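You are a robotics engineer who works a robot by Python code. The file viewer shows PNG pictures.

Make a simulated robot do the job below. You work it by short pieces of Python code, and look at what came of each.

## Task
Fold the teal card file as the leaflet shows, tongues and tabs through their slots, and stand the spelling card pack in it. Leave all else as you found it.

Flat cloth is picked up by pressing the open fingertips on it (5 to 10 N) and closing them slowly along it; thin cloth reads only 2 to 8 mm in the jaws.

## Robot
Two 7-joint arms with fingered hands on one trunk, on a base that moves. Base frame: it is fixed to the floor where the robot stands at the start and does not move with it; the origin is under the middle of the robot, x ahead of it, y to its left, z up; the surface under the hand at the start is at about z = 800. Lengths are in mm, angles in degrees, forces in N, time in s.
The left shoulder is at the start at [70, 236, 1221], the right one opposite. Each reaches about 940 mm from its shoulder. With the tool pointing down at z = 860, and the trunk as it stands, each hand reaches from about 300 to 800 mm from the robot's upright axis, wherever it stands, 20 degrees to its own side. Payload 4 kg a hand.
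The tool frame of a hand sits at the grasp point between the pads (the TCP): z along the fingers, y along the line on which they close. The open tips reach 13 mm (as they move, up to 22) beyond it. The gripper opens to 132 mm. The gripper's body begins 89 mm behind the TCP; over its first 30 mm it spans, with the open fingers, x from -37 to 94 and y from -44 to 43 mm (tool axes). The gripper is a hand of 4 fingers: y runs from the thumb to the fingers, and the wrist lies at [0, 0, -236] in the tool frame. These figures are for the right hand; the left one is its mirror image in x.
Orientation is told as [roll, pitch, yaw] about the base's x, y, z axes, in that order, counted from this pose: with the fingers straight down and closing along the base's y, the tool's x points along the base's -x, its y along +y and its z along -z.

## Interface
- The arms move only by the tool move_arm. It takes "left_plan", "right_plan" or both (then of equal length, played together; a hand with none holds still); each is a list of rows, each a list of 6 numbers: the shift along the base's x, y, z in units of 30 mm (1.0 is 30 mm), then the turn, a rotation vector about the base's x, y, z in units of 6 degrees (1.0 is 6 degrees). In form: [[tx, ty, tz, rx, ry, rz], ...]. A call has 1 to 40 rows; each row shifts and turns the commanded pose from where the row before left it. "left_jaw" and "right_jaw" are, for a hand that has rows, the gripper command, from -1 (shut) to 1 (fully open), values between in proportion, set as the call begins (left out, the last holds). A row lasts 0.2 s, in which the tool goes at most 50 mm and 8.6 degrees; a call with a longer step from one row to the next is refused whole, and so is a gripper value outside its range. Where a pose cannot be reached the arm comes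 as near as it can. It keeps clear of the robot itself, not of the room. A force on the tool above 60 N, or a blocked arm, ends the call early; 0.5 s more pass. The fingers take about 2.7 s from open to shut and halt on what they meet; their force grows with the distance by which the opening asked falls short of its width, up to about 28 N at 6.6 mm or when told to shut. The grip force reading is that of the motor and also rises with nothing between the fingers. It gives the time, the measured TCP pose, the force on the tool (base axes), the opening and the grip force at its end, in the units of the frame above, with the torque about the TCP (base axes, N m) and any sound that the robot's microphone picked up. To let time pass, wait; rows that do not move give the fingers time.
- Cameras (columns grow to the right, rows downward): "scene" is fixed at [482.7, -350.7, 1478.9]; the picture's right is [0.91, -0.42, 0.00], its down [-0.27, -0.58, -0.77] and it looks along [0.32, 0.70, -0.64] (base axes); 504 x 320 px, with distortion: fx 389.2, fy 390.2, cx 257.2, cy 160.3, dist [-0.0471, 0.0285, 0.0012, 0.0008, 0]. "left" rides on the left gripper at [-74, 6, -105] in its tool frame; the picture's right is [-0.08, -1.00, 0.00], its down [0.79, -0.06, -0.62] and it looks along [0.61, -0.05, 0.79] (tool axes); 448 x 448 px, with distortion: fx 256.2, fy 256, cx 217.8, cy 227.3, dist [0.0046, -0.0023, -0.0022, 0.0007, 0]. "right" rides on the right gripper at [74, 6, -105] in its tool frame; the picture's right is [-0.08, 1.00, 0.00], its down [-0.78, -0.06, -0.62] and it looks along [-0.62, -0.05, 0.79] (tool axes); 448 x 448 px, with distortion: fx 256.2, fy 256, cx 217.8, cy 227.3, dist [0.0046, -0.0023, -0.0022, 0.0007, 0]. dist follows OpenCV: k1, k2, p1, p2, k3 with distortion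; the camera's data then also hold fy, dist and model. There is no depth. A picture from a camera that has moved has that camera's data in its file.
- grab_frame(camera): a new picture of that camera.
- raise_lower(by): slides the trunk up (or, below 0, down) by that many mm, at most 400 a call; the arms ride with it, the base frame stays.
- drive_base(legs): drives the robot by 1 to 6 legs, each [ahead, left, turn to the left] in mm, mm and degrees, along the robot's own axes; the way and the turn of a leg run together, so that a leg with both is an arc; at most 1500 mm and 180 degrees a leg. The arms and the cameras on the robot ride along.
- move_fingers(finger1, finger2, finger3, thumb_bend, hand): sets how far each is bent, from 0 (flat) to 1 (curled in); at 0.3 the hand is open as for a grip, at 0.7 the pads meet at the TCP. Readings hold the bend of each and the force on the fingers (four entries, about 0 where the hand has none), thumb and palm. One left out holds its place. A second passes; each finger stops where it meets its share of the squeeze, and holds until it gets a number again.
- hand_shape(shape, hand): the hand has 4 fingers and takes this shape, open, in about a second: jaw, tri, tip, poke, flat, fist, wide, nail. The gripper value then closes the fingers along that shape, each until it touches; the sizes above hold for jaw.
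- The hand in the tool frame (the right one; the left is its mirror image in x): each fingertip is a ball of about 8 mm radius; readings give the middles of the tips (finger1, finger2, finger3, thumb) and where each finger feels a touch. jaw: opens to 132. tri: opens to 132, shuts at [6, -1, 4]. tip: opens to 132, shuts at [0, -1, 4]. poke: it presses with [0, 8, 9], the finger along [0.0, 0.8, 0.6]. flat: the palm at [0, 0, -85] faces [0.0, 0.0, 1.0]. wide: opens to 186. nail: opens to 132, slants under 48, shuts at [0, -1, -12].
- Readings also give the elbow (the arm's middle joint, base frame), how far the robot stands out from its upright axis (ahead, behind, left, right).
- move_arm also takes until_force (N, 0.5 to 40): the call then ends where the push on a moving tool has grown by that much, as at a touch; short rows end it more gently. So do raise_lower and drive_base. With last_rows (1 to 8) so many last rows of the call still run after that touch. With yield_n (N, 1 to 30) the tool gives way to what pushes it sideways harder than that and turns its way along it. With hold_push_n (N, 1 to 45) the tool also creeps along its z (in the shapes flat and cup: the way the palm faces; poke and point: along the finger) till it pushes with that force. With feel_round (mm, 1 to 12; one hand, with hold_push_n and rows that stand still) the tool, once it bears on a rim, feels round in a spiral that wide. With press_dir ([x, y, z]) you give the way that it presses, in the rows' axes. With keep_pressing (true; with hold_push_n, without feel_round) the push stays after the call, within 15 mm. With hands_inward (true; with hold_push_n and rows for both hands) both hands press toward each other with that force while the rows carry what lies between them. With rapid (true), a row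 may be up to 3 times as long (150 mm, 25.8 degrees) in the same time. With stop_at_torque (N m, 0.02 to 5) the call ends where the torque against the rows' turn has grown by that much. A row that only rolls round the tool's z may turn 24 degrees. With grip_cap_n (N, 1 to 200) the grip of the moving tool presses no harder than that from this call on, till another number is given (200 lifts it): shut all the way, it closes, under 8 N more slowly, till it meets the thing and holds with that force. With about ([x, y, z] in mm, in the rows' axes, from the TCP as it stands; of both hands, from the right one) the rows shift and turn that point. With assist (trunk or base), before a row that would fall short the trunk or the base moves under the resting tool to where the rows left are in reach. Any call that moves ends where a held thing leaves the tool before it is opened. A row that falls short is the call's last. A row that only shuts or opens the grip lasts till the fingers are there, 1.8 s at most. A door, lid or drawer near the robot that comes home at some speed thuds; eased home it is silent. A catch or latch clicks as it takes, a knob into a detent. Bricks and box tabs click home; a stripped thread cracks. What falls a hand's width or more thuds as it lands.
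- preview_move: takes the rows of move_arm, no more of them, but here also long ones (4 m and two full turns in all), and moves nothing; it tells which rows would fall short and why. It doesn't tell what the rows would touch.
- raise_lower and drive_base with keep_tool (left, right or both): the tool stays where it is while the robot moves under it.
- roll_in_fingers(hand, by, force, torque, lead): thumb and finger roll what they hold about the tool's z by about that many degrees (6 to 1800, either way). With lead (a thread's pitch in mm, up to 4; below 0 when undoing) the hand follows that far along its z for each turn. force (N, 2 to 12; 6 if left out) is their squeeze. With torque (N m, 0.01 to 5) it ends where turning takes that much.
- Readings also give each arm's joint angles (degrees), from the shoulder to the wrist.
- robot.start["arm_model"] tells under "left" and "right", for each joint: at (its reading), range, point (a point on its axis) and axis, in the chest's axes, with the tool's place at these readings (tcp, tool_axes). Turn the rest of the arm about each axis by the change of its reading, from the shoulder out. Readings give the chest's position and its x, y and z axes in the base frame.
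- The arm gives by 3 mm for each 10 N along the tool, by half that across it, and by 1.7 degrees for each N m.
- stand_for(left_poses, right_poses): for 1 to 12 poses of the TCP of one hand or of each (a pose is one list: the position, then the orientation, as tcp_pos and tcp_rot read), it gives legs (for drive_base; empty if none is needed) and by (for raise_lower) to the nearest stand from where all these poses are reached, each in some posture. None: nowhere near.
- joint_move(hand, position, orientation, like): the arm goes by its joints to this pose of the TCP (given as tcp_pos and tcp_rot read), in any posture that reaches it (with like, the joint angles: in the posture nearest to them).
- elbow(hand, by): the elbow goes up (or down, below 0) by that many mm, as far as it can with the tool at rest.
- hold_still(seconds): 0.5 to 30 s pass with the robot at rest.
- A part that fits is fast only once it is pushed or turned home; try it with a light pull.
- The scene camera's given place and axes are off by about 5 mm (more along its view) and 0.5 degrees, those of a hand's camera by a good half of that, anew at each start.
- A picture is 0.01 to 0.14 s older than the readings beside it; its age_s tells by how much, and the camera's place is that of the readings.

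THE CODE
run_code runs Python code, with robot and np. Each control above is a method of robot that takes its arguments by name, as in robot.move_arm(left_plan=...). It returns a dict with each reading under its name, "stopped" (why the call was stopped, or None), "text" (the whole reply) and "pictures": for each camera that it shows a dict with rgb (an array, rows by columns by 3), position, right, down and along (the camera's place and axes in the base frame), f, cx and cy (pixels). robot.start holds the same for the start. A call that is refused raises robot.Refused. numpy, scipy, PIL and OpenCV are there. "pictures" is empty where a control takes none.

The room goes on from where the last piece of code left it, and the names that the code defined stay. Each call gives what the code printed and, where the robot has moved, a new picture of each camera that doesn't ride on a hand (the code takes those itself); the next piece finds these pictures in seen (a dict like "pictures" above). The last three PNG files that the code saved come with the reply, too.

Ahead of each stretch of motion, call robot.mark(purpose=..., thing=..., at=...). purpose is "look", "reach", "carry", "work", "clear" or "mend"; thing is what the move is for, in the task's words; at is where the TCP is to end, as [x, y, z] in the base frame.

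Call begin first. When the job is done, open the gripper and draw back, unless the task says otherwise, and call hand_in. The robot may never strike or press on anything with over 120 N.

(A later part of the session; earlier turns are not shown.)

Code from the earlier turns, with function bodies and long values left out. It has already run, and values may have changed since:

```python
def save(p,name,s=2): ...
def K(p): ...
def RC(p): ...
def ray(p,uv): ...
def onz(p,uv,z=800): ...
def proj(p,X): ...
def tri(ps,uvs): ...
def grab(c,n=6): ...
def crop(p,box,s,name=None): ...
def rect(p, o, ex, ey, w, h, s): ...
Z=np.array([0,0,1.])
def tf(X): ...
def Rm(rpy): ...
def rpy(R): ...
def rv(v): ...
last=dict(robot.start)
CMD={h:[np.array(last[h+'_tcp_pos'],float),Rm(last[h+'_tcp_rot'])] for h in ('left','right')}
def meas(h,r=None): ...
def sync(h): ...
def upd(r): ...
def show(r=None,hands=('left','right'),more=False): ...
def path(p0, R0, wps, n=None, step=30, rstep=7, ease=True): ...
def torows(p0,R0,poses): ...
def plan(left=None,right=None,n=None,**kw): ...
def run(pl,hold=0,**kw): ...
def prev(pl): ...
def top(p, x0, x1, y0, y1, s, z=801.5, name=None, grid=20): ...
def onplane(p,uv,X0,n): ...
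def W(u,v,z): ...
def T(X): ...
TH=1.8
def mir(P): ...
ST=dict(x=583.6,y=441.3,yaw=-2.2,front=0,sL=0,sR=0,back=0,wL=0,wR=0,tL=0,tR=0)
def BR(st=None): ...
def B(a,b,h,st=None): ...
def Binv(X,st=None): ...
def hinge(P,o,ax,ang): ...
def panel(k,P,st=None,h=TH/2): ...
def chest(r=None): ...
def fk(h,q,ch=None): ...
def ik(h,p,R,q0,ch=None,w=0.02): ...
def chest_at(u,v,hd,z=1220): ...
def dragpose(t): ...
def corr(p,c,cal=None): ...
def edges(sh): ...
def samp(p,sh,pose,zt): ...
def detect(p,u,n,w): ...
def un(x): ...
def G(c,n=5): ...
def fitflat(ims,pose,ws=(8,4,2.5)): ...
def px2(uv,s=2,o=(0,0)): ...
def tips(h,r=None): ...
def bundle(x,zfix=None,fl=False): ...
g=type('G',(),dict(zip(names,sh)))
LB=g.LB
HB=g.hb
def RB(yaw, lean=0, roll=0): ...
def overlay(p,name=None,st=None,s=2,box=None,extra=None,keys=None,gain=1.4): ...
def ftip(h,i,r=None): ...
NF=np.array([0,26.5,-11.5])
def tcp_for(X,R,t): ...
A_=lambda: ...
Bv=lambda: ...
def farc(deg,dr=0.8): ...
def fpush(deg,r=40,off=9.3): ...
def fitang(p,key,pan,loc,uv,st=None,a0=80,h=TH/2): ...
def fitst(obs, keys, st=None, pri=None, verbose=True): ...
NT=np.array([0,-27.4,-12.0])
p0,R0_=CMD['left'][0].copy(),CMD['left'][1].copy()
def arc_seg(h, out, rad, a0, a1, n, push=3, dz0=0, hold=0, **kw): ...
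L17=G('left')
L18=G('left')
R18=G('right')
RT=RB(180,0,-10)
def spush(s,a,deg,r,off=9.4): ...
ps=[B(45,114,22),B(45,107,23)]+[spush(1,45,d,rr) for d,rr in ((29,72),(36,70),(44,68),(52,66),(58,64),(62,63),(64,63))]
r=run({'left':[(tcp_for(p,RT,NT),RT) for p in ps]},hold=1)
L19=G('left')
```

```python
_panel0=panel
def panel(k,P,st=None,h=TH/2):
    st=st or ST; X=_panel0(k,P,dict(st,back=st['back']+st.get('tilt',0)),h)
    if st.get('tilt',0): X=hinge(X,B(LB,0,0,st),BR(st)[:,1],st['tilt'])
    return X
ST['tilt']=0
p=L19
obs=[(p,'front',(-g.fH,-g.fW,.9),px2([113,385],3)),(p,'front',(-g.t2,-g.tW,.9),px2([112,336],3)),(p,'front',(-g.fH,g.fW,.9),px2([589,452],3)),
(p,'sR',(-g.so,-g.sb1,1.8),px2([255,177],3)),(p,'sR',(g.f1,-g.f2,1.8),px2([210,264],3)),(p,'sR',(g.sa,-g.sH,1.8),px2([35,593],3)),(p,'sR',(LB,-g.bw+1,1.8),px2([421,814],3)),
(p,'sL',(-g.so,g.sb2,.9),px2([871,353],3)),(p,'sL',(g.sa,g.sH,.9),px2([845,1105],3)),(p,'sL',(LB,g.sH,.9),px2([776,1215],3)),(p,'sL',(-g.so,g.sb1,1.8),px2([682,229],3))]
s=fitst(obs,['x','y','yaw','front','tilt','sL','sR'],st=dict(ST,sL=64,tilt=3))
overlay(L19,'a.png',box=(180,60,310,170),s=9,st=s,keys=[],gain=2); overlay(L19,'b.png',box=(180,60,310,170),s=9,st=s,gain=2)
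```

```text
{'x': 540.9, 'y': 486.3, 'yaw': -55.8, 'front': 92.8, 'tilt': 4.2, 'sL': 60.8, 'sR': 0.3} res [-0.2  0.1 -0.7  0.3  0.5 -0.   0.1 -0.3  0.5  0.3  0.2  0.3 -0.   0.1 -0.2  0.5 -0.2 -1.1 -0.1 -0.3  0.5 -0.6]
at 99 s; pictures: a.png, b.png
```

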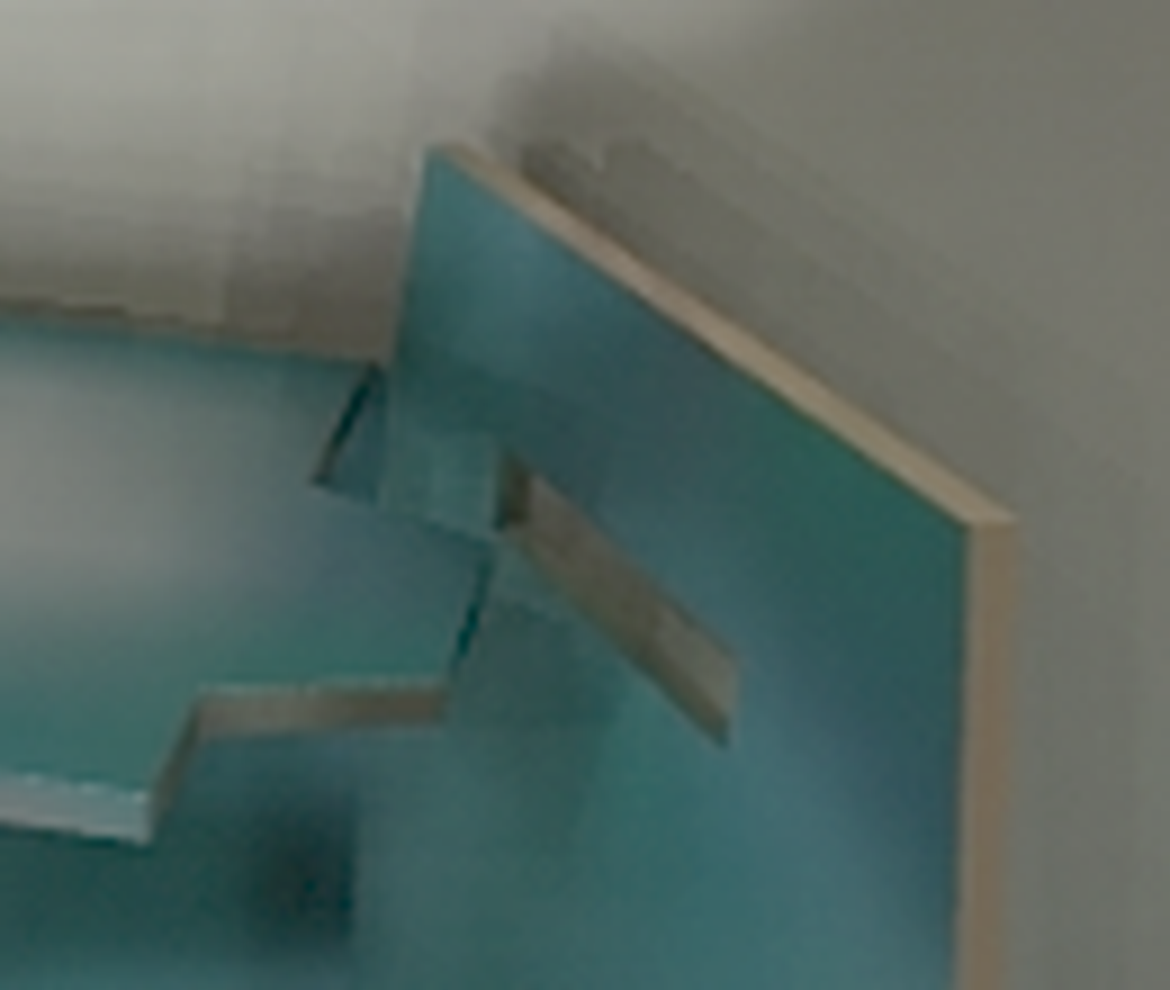

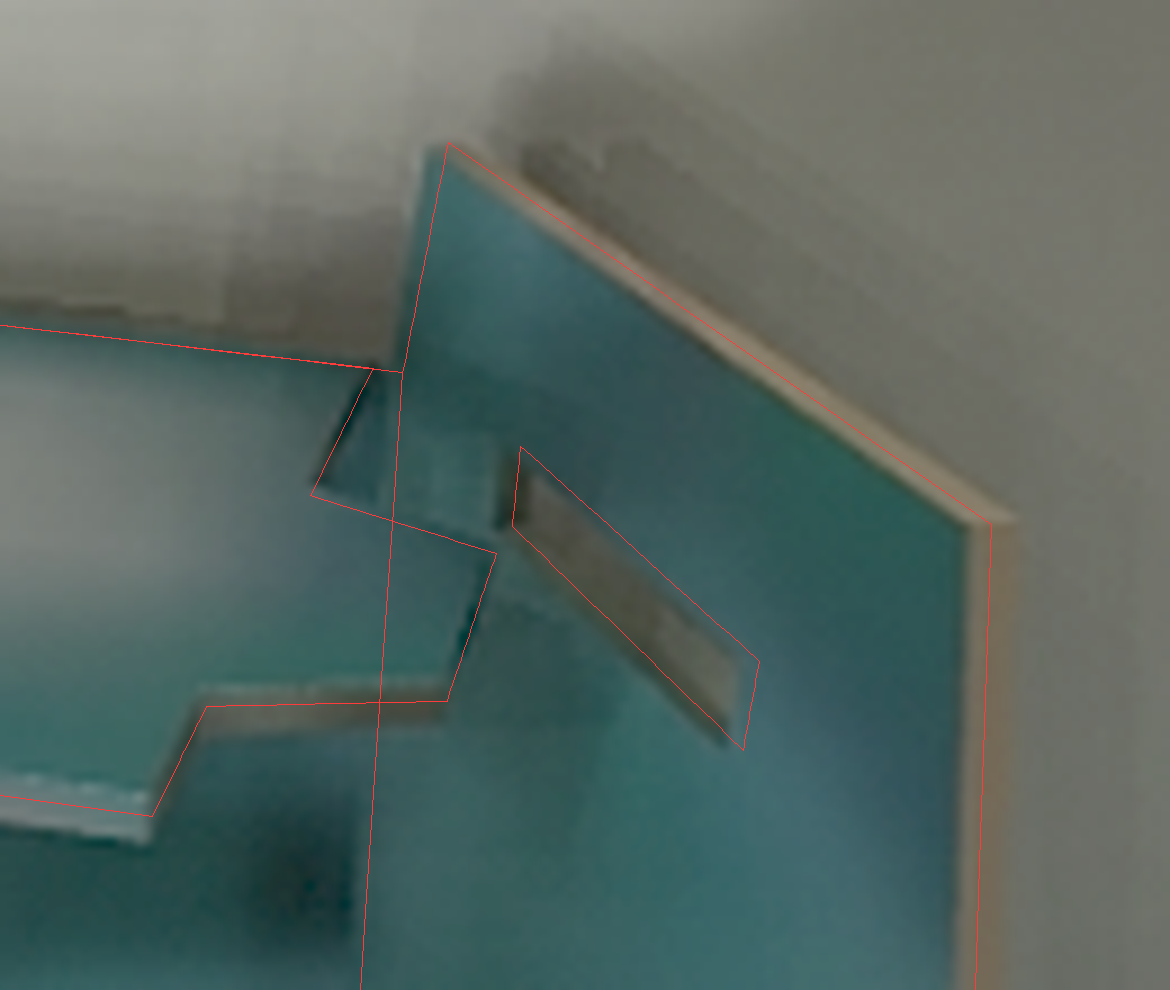

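```python
ps=[spush(1,45,d,rr) for d,rr in ((65,60),(67,57.5),(70,56),(73,55),(76,55))]
r=run({'left':[(tcp_for(p,RT,NT),RT) for p in ps]},until_force=3.5); show(r,more=True); print(Binv(tips('left')))
L20=G('left'); overlay(L20,'a.png',s=2,st=dict(ST,sL=76),keys=['base','front','sL']); overlay(L20,'b.png',box=(200,50,330,160),s=9,keys=[],gain=2)
```

```text
t 100.0 stopped: None
left [589.1 463.9 845. ] [ 10.2   0.  123.9] F [ 0.7 -0.4 -0.9] w 36.2 ff [0.0, 0.0, 0.0, 0.0, 1.1, 0.1] elbow [ 361.4  499.9 1253.5] v365 err [ 0.7  0.4 -0.2]
   tips [[-23.0, 102.6, -11.4], [-0.1, 26.0, -10.7], [22.7, 102.4, -11.8], [-0.4, -27.7, -11.8]] bend [0.01, 0.63, 0.01, 0.47] q [97.5, 27.2, -117.4, 76.6, -74.6, 19.7, -39.9]
right [645.5 355.7 830. ] [ -0.3 -35.3 124.8] F [-0.9 -1.5 19. ] w 3.1 ff [19.9, 0.0, 0.1, 0.0, 0.0, 0.0] elbow [ 732.6  -56.6 1211.4] v-278 err [2.9 2.5 1.3]
   tips [[22.3, 9.5, 4.4], [-0.1, 9.5, 4.6], [-22.9, 10.8, 4.9], [0.3, -11.1, 4.6]] bend [0.69, 0.69, 0.69, 0.69] q [91.0, 14.8, -118.0, 83.2, -28.8, 16.4, -17.2]
  | left joints allow a turn about the tool's z of: [140.0, -210.0]
[[ 22.4 -72.7  74.1]
 [ 45.1   2.6  59.8]
 [ 68.1 -72.3  74.4]
 [ 44.6  55.7  51.4]]
at 100 s; pictures: scene, a.png, b.png
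```

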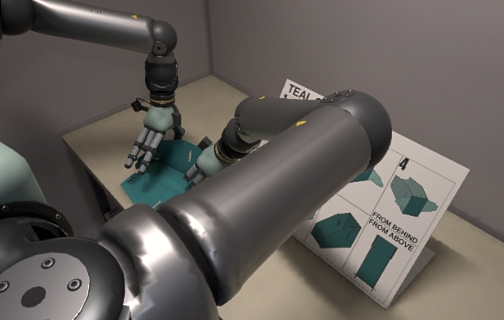

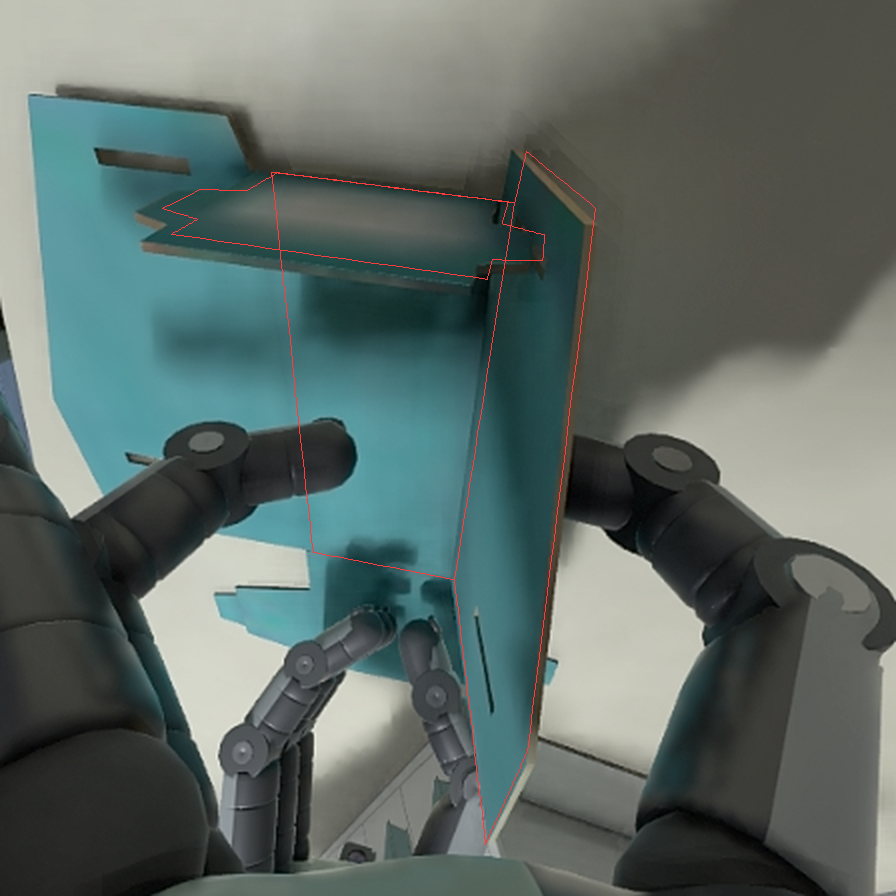

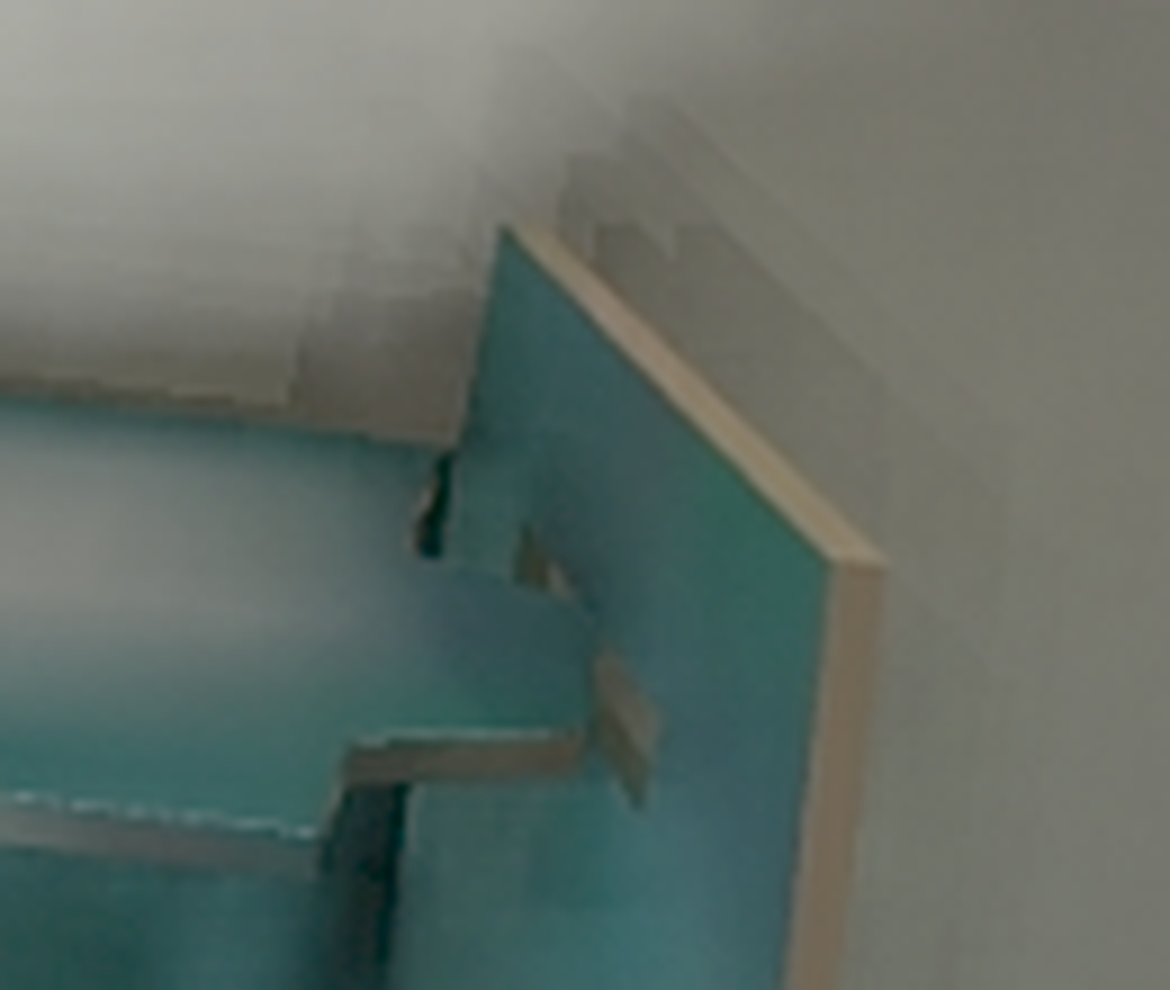

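```python
ps=[spush(1,45,d,rr) for d,rr in ((78,54),(81,53),(84,52),(87,52),(89,52),(91,52),(93,52))]
r=run({'left':[(tcp_for(p,RT,NT),RT) for p in ps]},until_force=4); show(r,more=True); print(Binv(tips('left')))
L21=G('left'); overlay(L21,'a.png',s=2,st=dict(ST,sL=90),keys=['base','front','sL']); overlay(L21,'b.png',box=(220,50,350,160),s=9,keys=[],gain=2)
R21=G('right'); overlay(R21,'c.png',box=(100,170,330,380),s=4,st=dict(ST,sL=90),gain=1.6)
```

```text
t 101.9 stopped: None
left [573.6 455.6 846.6] [ 10.2   0.  123.9] F [ 2.1  0.8 -0.4] w 36.6 ff [0.1, 0.0, 0.1, 0.0, 1.9, 0.0] elbow [ 349.1  506.9 1253.1] v376 err [-1.7  0.8  0. ]
   tips [[-23.0, 102.6, -11.4], [-0.1, 26.0, -10.7], [22.7, 102.4, -11.8], [-0.4, -27.7, -11.8]] bend [0.01, 0.63, 0.01, 0.46] q [97.8, 29.6, -116.5, 81.6, -74.7, 18.0, -37.4]
right [646.  355.8 830.5] [ -0.3 -35.3 124.8] F [-0.9 -3.  19.4] w 2.8 ff [19.0, 0.0, 0.0, 0.0, 0.0, 0.0] elbow [ 732.5  -53.8 1215.4] v-275 err [3.4 2.6 1.8]
   tips [[22.3, 9.5, 4.4], [-0.1, 9.5, 4.6], [-22.9, 10.8, 4.9], [0.3, -11.1, 4.6]] bend [0.69, 0.69, 0.69, 0.69] q [91.1, 14.8, -118.0, 83.1, -28.9, 16.5, -17.2]
  | left joints allow a turn about the tool's z of: [150.0, -210.0]
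[[ 20.8 -90.2  75.7]
 [ 43.4 -14.9  61.4]
 [ 66.5 -89.8  76. ]
 [ 42.9  38.2  53. ]]
at 102 s; pictures: scene, a.png, b.png, c.png
```

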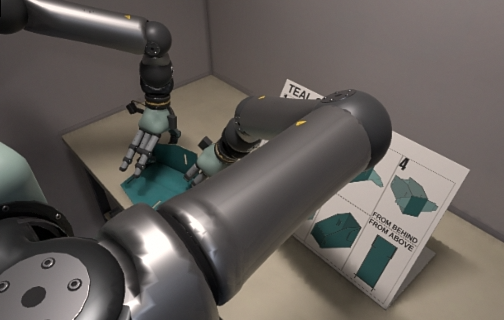

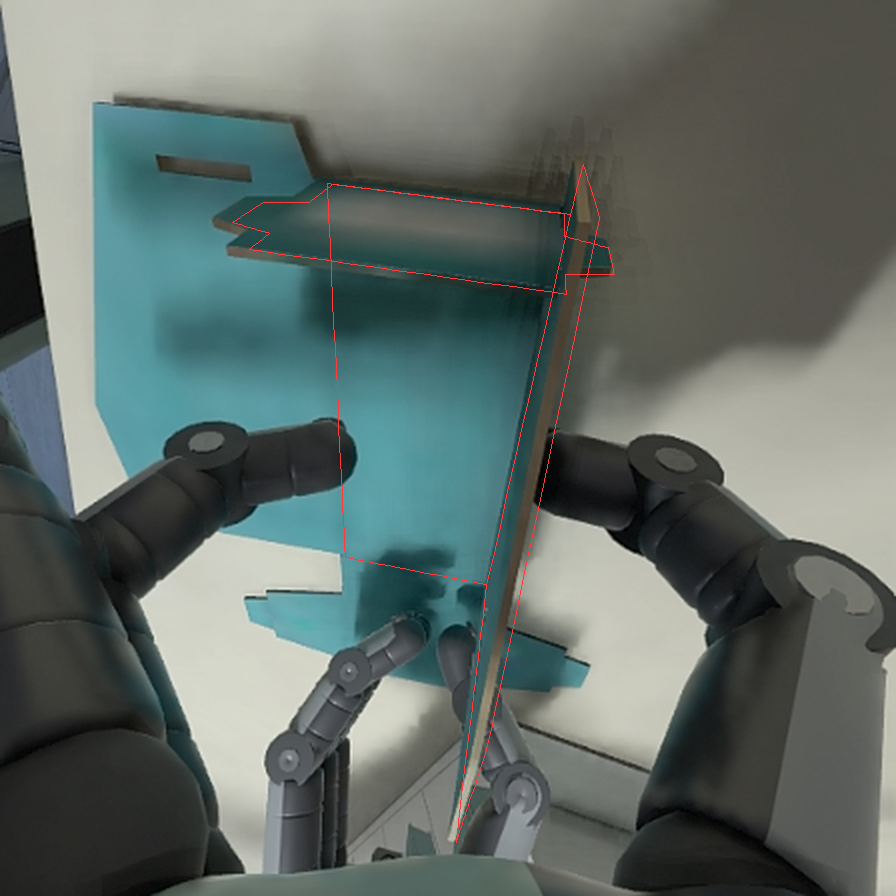

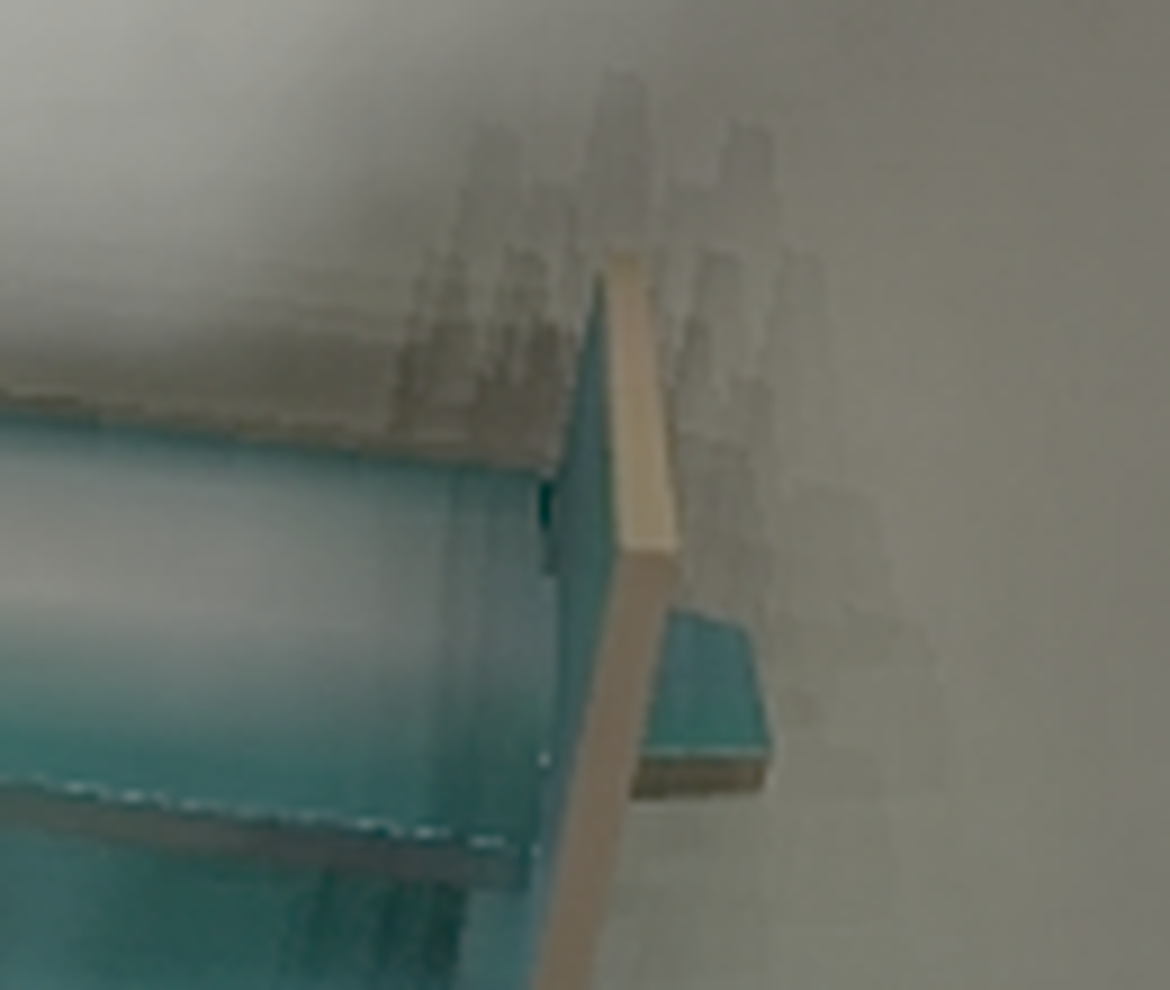

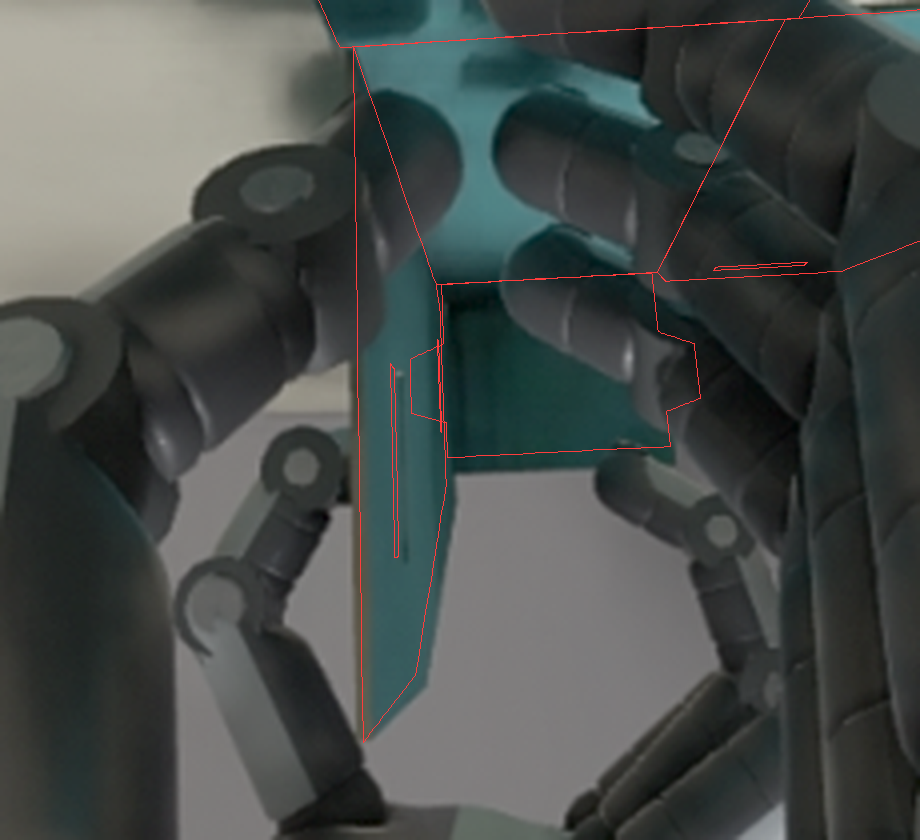

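```python
print([l for l in r['text'].split('\n') if 'sound' in l.lower() or 'click' in l.lower()],[k for k in r.keys() if not k.startswith(('left','right'))])
robot.mark(purpose='clear',thing='teal card file: far side wall',at=[round(x) for x in tcp_for(spush(1,45,83,52),RT,NT)])
ps=[spush(1,45,d,rr) for d,rr in ((91,52),(88,52),(85,52),(83,52))]
r=run({'left':[(tcp_for(p,RT,NT),RT) for p in ps]},hold=2); show(r,more=True); print(Binv(tips('left')))
L22=G('left'); overlay(L22,'a.png',s=2,st=dict(ST,sL=90),keys=['base','front','sL']); overlay(L22,'b.png',box=(210,50,340,160),s=9,keys=[],gain=2)
```

```text
[] ['stopped', 'text', 'clock', 'trunk travel left (down, up)', 'robot x, y, heading', 'stands out', 'chest position', 'chest axes', 'pictures']
t 103.2 stopped: None
left [580.2 459.5 845.2] [ 10.2   0.  123.9] F [ 0.4  0.4 -0.2] w 36.2 ff [0.1, 0.1, 0.0, 0.0, 0.7, 0.0] elbow [ 354.8  500.6 1250.8] v368 err [-2.6 -0.3  0.6]
   tips [[-23.0, 102.6, -11.4], [-0.1, 26.0, -10.7], [22.7, 102.4, -11.8], [-0.1, -27.2, -12.0]] bend [0.01, 0.63, 0.01, 0.5] q [97.5, 28.4, -116.8, 79.1, -74.7, 18.7, -38.7]
right [645.6 355.6 830.3] [ -0.3 -35.2 124.8] F [-1.3 -1.8 19.5] w 2.8 ff [19.1, 0.0, 0.1, 0.0, 0.0, 0.0] elbow [ 732.5  -53.8 1215.4] v-275 err [3.  2.4 1.6]
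   tips [[22.3, 9.5, 4.4], [-0.1, 9.5, 4.6], [-22.9, 10.8, 4.9], [0.3, -11.1, 4.6]] bend [0.69, 0.69, 0.69, 0.69] q [91.0, 14.8, -118.0, 83.2, -28.9, 16.4, -17.2]
  | left joints allow a turn about the tool's z of: [140.0, -210.0]
[[ 21.2 -82.6  74.3]
 [ 43.8  -7.2  60. ]
 [ 66.9 -82.1  74.6]
 [ 43.6  45.4  51.9]]
at 103 s; pictures: scene, a.png, b.png
```

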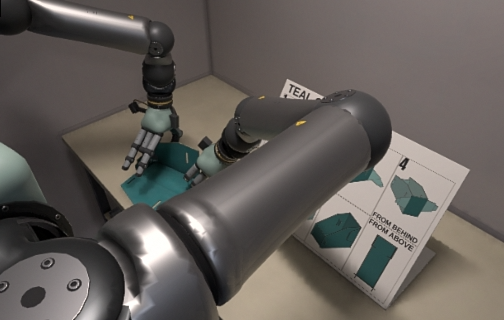

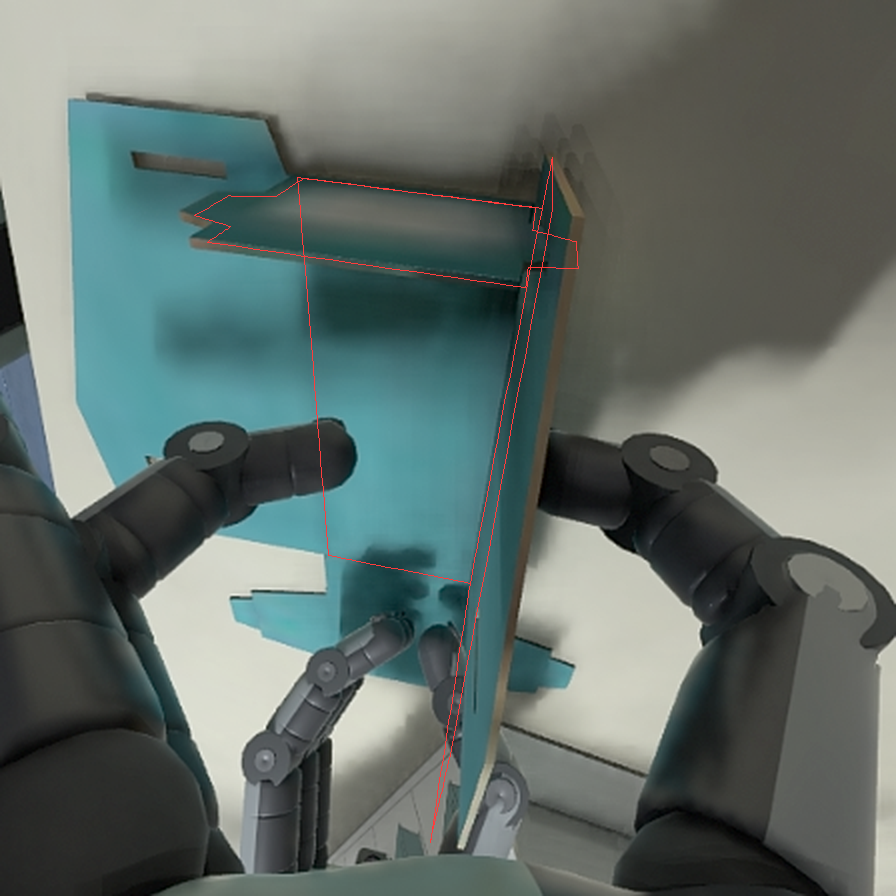

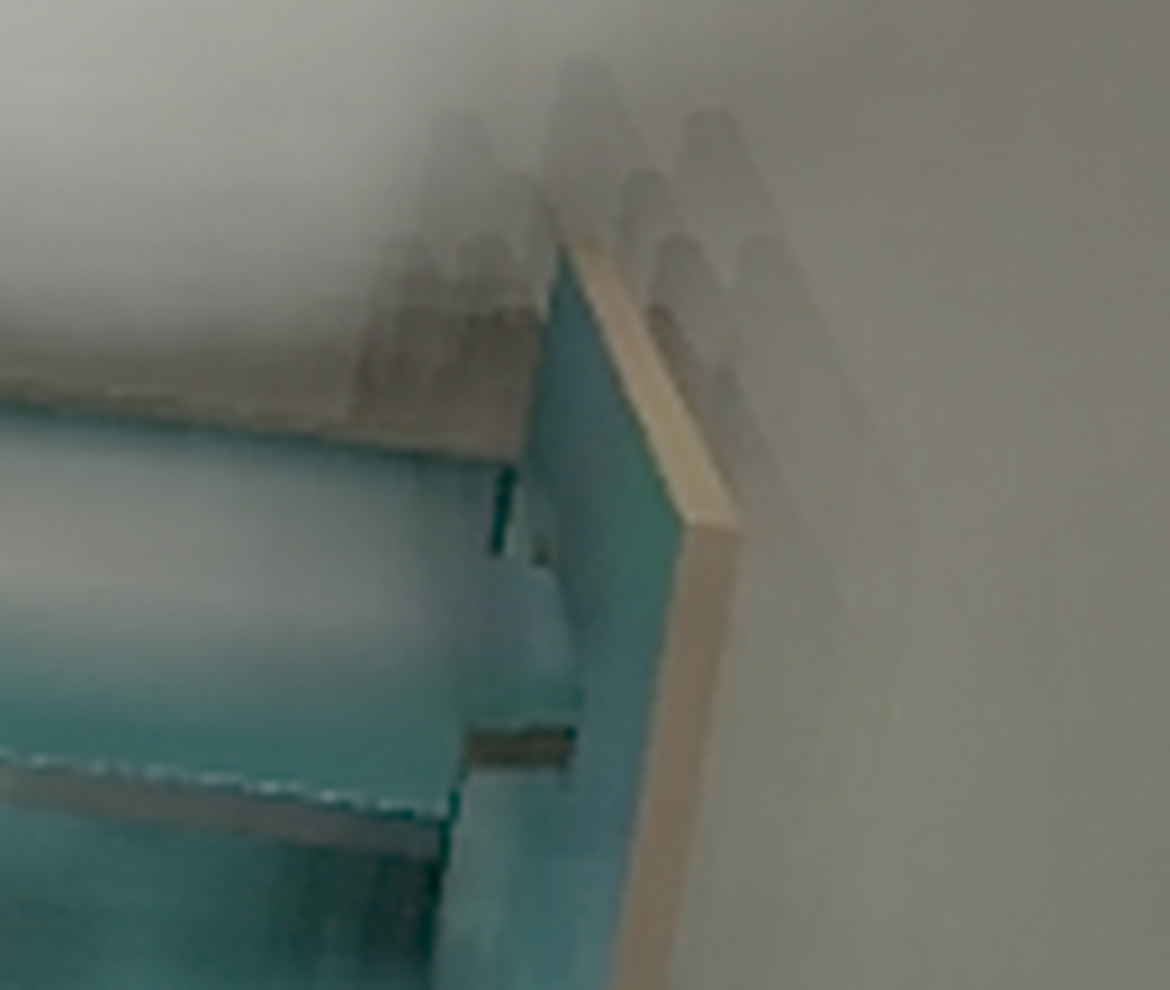

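```python
for i in range(4):
    r=upd(robot.hold_still(seconds=1.5)); print(r['clock'],r['left_finger forces'],r['left_contact_force'])
```

```text
104.7 [0.0, 0.0, 0.0, 0.0, 0.7, 0.0] [1.6, 1.0, 0.0]
106.2 [0.0, 0.0, 0.1, 0.0, 0.8, 0.1] [0.3, 0.2, -0.7]
107.7 [0.0, 0.1, 0.1, 0.0, 0.9, 0.1] [1.2, 0.9, 0.4]
109.2 [0.0, 0.0, 0.0, 0.0, 0.9, 0.0] [0.9, 0.2, -0.4]
at 109 s; pictures: scene
```

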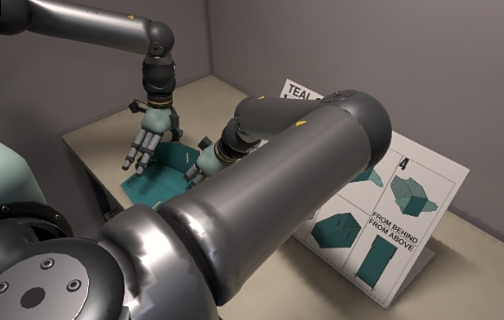

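```python
RN=RB(180,0,3)
robot.mark(purpose='reach',thing='teal card file: near side wall',at=[round(x) for x in tcp_for(B(95,-138,10),RN,NF)])
w=[(tcp_for(B(45,b,z),RT,NT),RT) for b,z in ((68,48),(92,50),(103,62),(98,86))]
pl=plan(left=w,step=12)
pl['left']=pl['left'][:-1]
CM=pl['left'][-1]
p2=path(CM[0],CM[1],[(B(55,20,82),RB(180,0,-5)),(tcp_for(B(85,-110,62),RN,NF),RN),(tcp_for(B(95,-139,30),RN,NF),RN),(tcp_for(B(95,-139,17),RN,NF),RN)],step=22)
pl['left']+=p2[1:]; print(len(pl['left'])); prev(pl)
r=run(pl,hold=1); show(r,more=True); print(Binv(tips('left')))
L23=G('left'); R23=G('right'); po=fitflat([R23],[ST['x'],ST['y'],ST['yaw']],ws=(3,2))
overlay(L23,'a.png',st=dict(ST,sL=44)); overlay(R23,'b.png',st=dict(ST,sL=44))
```

```text
20
every row is in reach
left fingertips at the last pose, as now bent (base frame): [[403.0, 309.0, 813.0], [479.0, 332.0, 817.0], [428.0, 270.0, 814.0], [523.0, 361.0, 820.0]]
t 113.8 stopped: None
left [500.1 345.5 807.4] [ -2.9  -0.1 124. ] F [ 0.6 -0.1  0.6] w 36.5 ff [0.0, 0.0, 0.1, 0.1, 0.0, 0.0] elbow [ 314.5  525.6 1239.3] v404 err [-1.6 -0.2  0.2]
   tips [[-23.0, 102.6, -11.4], [-0.1, 26.0, -10.7], [22.7, 102.4, -11.8], [0.0, -28.1, -12.5]] bend [0.01, 0.63, 0.01, 0.46] q [96.0, 36.0, -118.1, 119.4, -65.8, -10.5, -7.4]
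right [645.8 354.5 829.3] [ -0.3 -35.3 124.7] F [-1.9 -2.9 21.3] w 2.8 ff [20.7, 0.0, 0.0, 0.0, 0.0, 0.0] elbow [ 732.   -54.  1213.8] v-275 err [3.2 1.3 0.6]
   tips [[22.5, 8.8, 5.0], [-0.1, 9.5, 4.6], [-22.9, 10.8, 4.9], [0.3, -11.1, 4.6]] bend [0.69, 0.69, 0.69, 0.69] q [91.1, 14.8, -117.9, 83.1, -29.0, 16.5, -17.2]
  | left joints allow a turn about the tool's z of: [170.0, -180.0]
[[  71.8 -216.6   13.3]
 [  94.3 -139.9   16.5]
 [ 117.5 -216.1   13.7]
 [  94.1  -86.    21. ]]
[542.2 486.  -55.8] [np.int64(47)] 0.5310479827060504
at 114 s; pictures: scene, a.png, b.png
```

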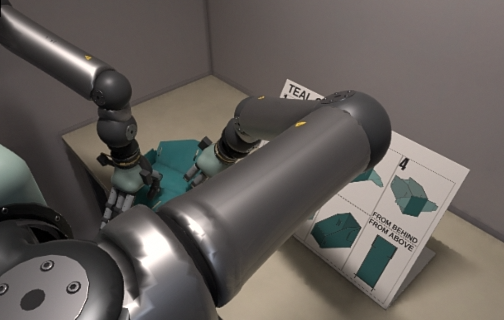

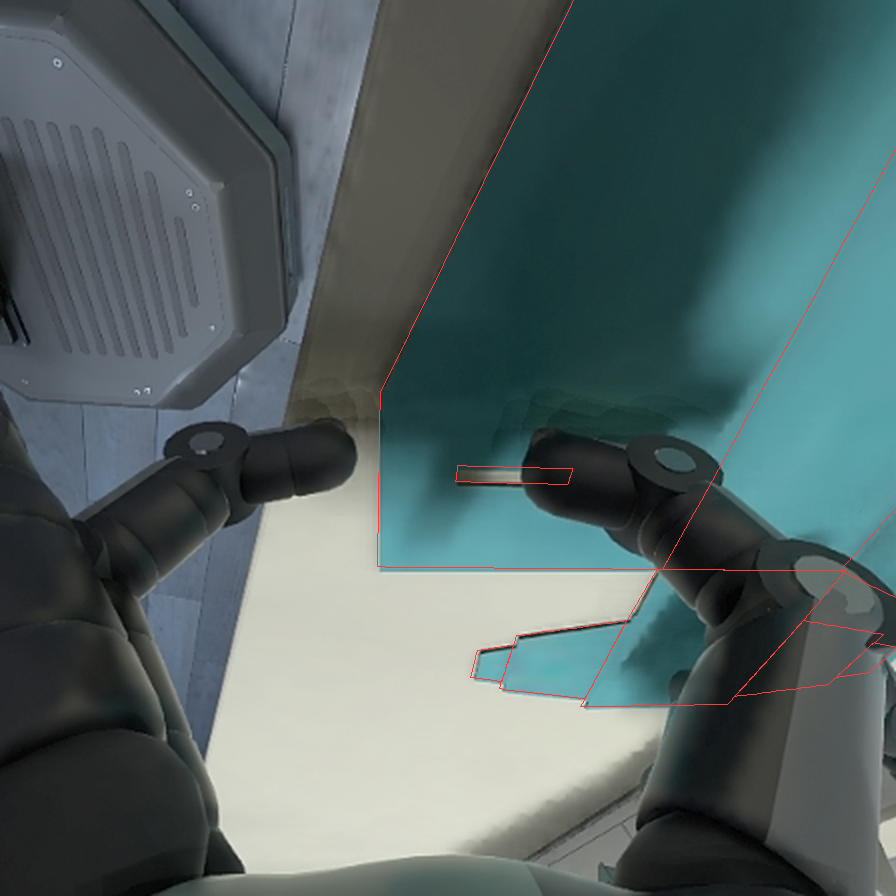

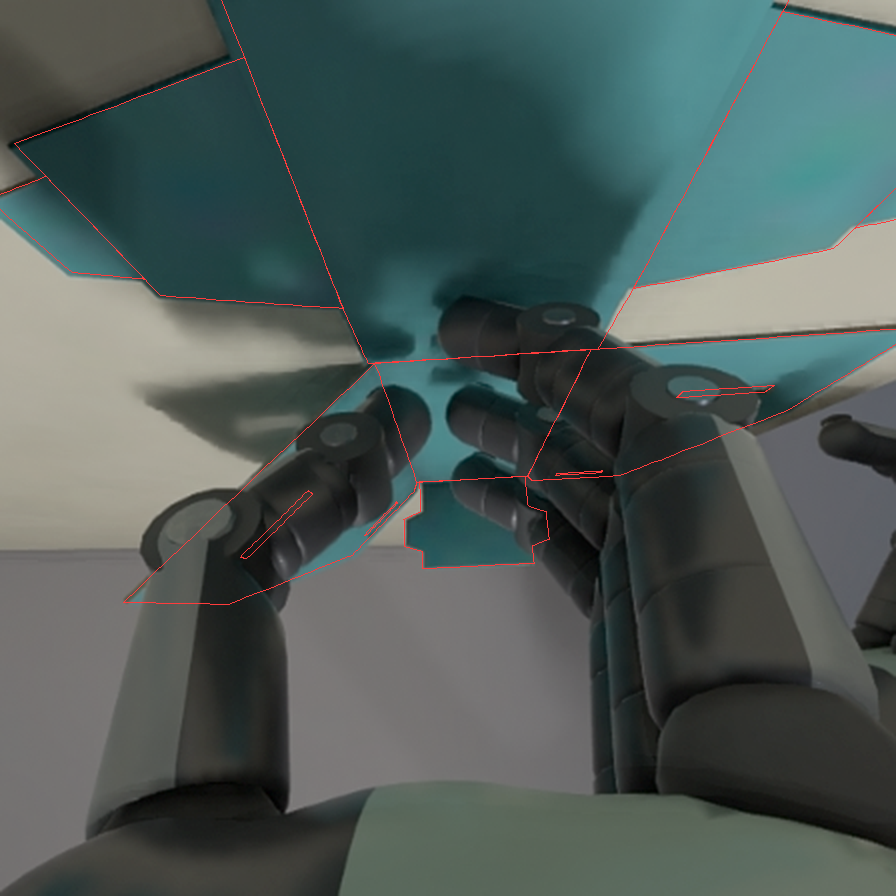

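```python
ST['sL']=44
p0=CMD['left'][0].copy()
r=run({'left':[(p0+Bv()*1.5-Z*3,RN),(p0+Bv()*3-Z*5.5,RN)]})
r=run({'left':[tuple(CMD['left'])]*3},hold_push_n=2.5); show(r,['left']); t=Binv(tips('left')); print(t[1])
robot.mark(purpose='work',thing='teal card file: fold the near side wall up',at=[round(x) for x in CMD['left'][0]+Bv()*85+Z*93])
p0,R0_=CMD['left'][0].copy(),CMD['left'][1].copy()
d=(-g.sH-4.0)-t[1][1]; print('slide',d)
r=run({'left':[(p0+Bv()*d*k,R0_) for k in (.3,.6,.85,1)]},hold=1,hold_push_n=2.5); show(r,['left']); print(Binv(tips('left'))[1])
L24=G('left'); overlay(L24,'a.png',box=(100,140,340,300),s=5)
```

```text
t 115.9 stopped: None
left [503.7 347.3 798.9] [ -2.9  -0.1 124. ] F [0.6 0.5 0.1] w 36.5 ff [0.1, 0.2, 0.0, 0.0, 0.1, 0.0] elbow [ 316.8  524.4 1232.5] v402 err [0. 0. 0.]
  | left joints allow a turn about the tool's z of: [170.0, -180.0]
[  94.8 -135.9    8. ]
slide 4.500493484106812
t 117.3 stopped: None
left [507.3 348.9 797.9] [ -2.7  -0.1 123.9] F [-1.4 -0.2  4.2] w 36.4 ff [0.0, 4.4, 0.0, 0.0, 0.0, 0.0] elbow [ 318.5  524.  1234.8] v402 err [0. 0. 0.]
  | left joints allow a turn about the tool's z of: [170.0, -180.0]
[  95.4 -132.     7.1]
at 117 s; pictures: scene, a.png
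```

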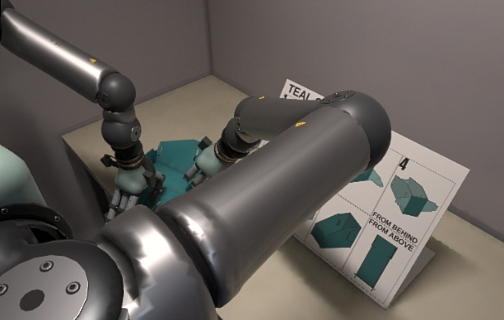

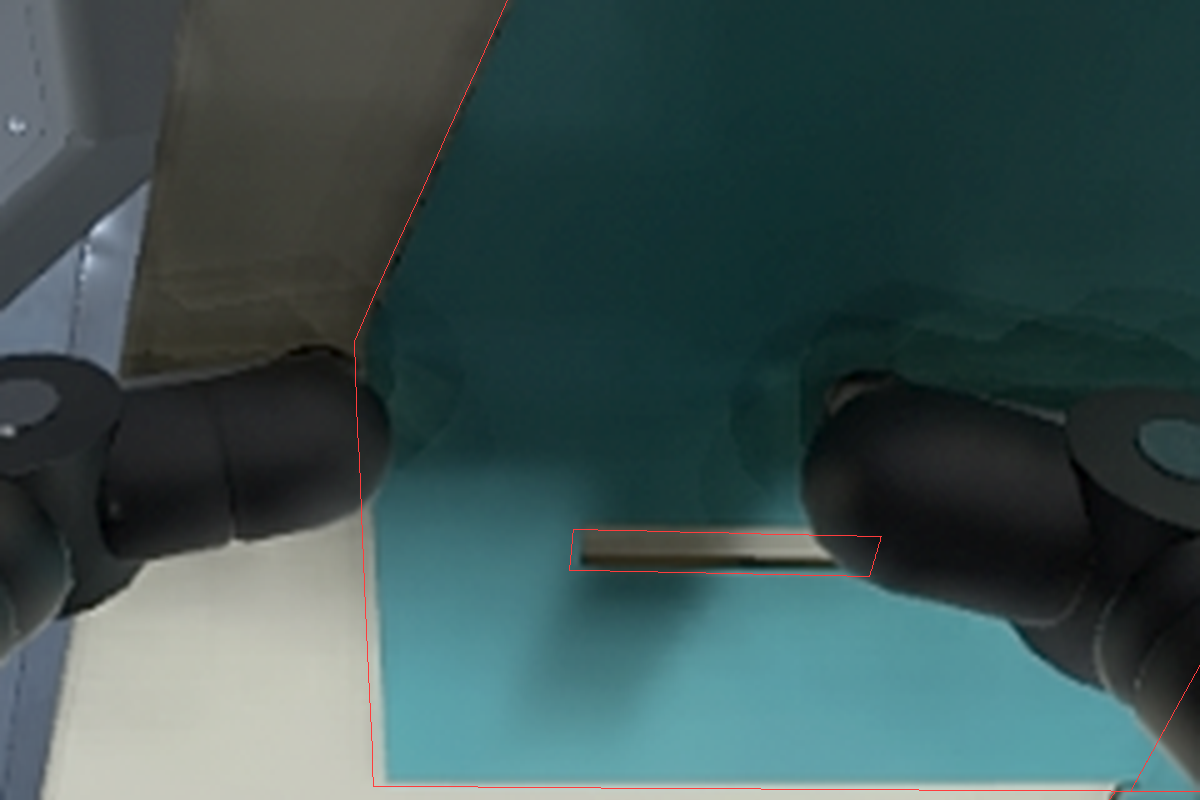

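```python
p0,R0_=CMD['left'][0].copy(),CMD['left'][1].copy()
r=run({'left':[(p0+Bv()*1.0,R0_),(p0+Bv()*1.8,R0_)]}); show(r,['left'])
r=arc_seg('left',-Bv(),95,0,20,7,push=3.5,dz0=1); show(r,['left']); print(Binv(tips('left'))[1])
if last['left_finger forces'][1]>1.2:
    r=arc_seg('left',-Bv(),95,20,42,6,push=4); show(r,['left']); print(Binv(tips('left'))[1])
if last['left_finger forces'][1]>1.2:
    r=arc_seg('left',-Bv(),95,42,63,6,push=4); show(r,['left']); print(Binv(tips('left'))[1])
L24=G('left'); overlay(L24,'a.png',st=dict(ST,sR=63))
```

```text
t 118.2 stopped: None
left [507.9 351.4 799.1] [ -2.6  -0.1 124. ] F [-3.  -2.8  6.9] w 37.2 ff [0.0, 6.7, 0.0, 0.0, 0.0, 0.1] elbow [ 316.6  520.3 1231.8] v399 err [-0.9  1.5  1.2]
  | left joints allow a turn about the tool's z of: [170.0, -180.0]
t 120.1 stopped: None
left [512.3 354.  830.6] [ -2.9  -0.2 123.9] F [-4.  -1.6  0.7] w 37.5 ff [0.0, 4.5, 0.0, 0.0, 0.0, 0.0] elbow [ 312.   527.3 1247.9] v407 err [0. 0. 0.]
  | left joints allow a turn about the tool's z of: [170.0, -180.0]
[  94.3 -125.7   40.4]
t 121.8 stopped: None
left [527.5 363.9 862. ] [ -2.9  -0.2 123.9] F [-4.5 -1.4  2.9] w 35.6 ff [0.0, 5.4, 0.1, 0.1, 0.0, 0.0] elbow [ 309.9  525.9 1268.5] v406 err [0. 0. 0.]
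  | left joints allow a turn about the tool's z of: [170.0, -180.0]
[  94.4 -106.    71.3]
t 123.5 stopped: None
left [552.7 380.5 883.2] [ -2.8  -0.1 123.9] F [0.4 0.7 2.2] w 34.4 ff [0.0, 0.0, 0.1, 0.0, 0.0, 0.1] elbow [ 312.9  520.8 1280.1] v400 err [0. 0. 0.]
  | left joints allow a turn about the tool's z of: [170.0, -180.0]
[ 94.4 -74.6  93.2]
at 123 s; pictures: scene, a.png
```

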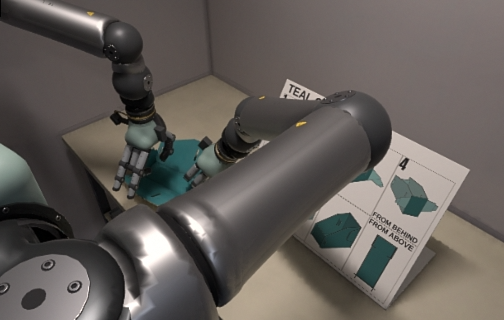

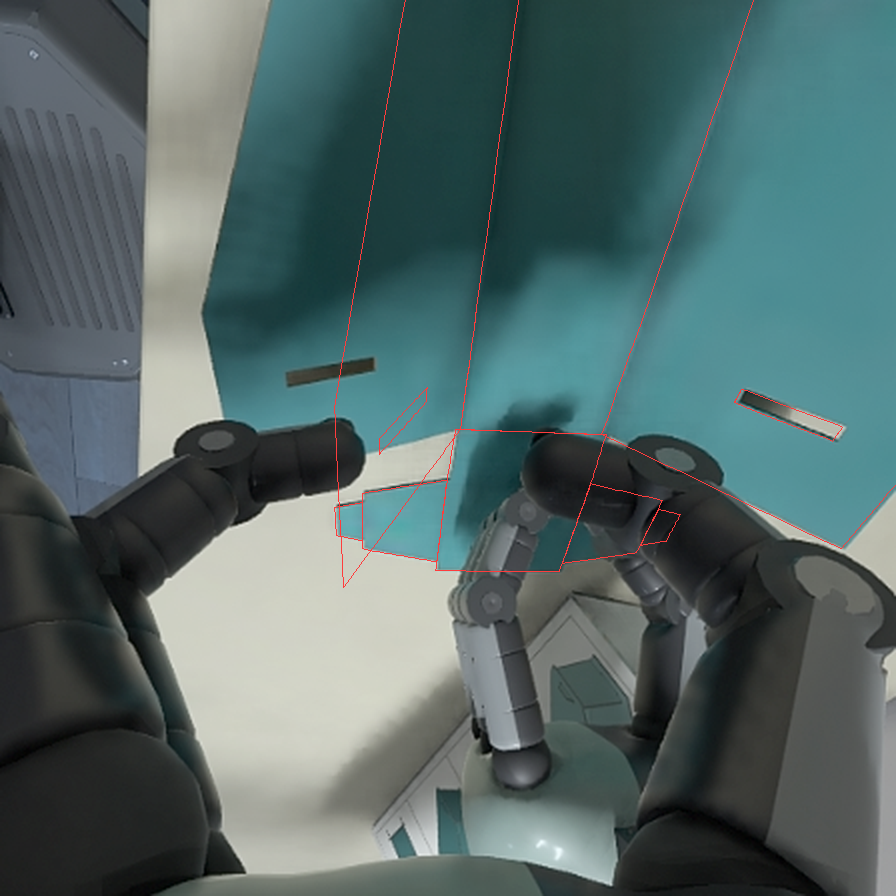

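```python
ST['sR']=fitang(L24,'sR','sR',[(g.sa,-g.sH)],px2([[203,315]]),a0=23)
robot.mark(purpose='reach',thing='teal card file: both side walls',at=[round(x) for x in B(40,-70,95)])
r=upd(robot.hand_shape(shape='wide',hand='left')); show(r,['left'],more=True); sync('left')
FW=np.array([0,86,-2.])
RW=RB(180,0,48)
pl=plan(left=[(tcp_for(B(40,-136,48),RW,FW),RW)],step=16)
prev(pl)
r=run(pl,left_jaw=2*156/186-1); show(r,['left'],more=True); print(Binv(tips('left')))
L25=G('left'); overlay(L25,'a.png'); R25=G('right'); overlay(R25,'b.png')
```

```text
sR 25.8 [-2.6  1.1]
t 124.4 stopped: None
left [552.4 380.4 883.4] [ -2.8  -0.1 123.9] F [-0.6 -0.5 -0.3] w 183.8 ff [0.0, 0.0, 0.1, 0.1, 0.0, 0.0] elbow [ 312.9  520.8 1280.1] v400 err [-0.3 -0.1  0.2]
   tips [[-22.6, 101.5, -12.6], [0.0, 99.3, -10.2], [22.7, 102.4, -11.8], [-0.1, -98.3, -12.6]] bend [0.0, 0.06, 0.01, 0.0] q [103.4, 35.5, -112.4, 112.0, -72.0, 1.7, -13.0]
left hand would fall short: row 9 (row 9: joint 4, 5 at its end (1 is at the shoulder); short by 3.0 mm and 1.0 degrees; the last pose is in reach with the trunk moved by 50.0 mm; with assist the robot looks for a place from which the rows are in reach)
left fingertips at the last pose, as now bent (base frame): [[423.0, 387.0, 843.0], [438.0, 370.0, 844.0], [448.0, 348.0, 842.0], [546.0, 441.0, 992.0]]
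t 126.7 stopped: None
left [505.2 410.5 908.2] [-45.5   0.  123.6] F [-0.7 -0.3  0. ] w 156.9 ff [0.0, 0.1, 0.0, 0.1, 0.0, 0.1] elbow [ 250.7  550.7 1225.5] v448 err [ 4.9 -0.3 -2.7]
   tips [[-23.6, 85.5, -1.8], [0.2, 85.3, -1.9], [22.5, 86.2, -2.1], [-0.1, -87.1, -4.0]] bend [0.19, 0.19, 0.19, 0.09] q [91.8, 47.9, -113.4, 143.5, -82.8, -62.0, 9.8]
  | left hand out of reach, approached as far as the arm can: row 9 (row 9: joint 4, 5 at its end (1 is at the shoulder); short by 3.0 mm and 1.0 degrees)
  | left joints allow a turn about the tool's z of: [180.0, -160.0]
[[  19.3 -134.3   48.2]
 [  43.1 -134.2   48.4]
 [  65.4 -135.1   47.9]
 [  43.   -14.9  172.8]]
at 127 s; pictures: scene, a.png, b.png
```

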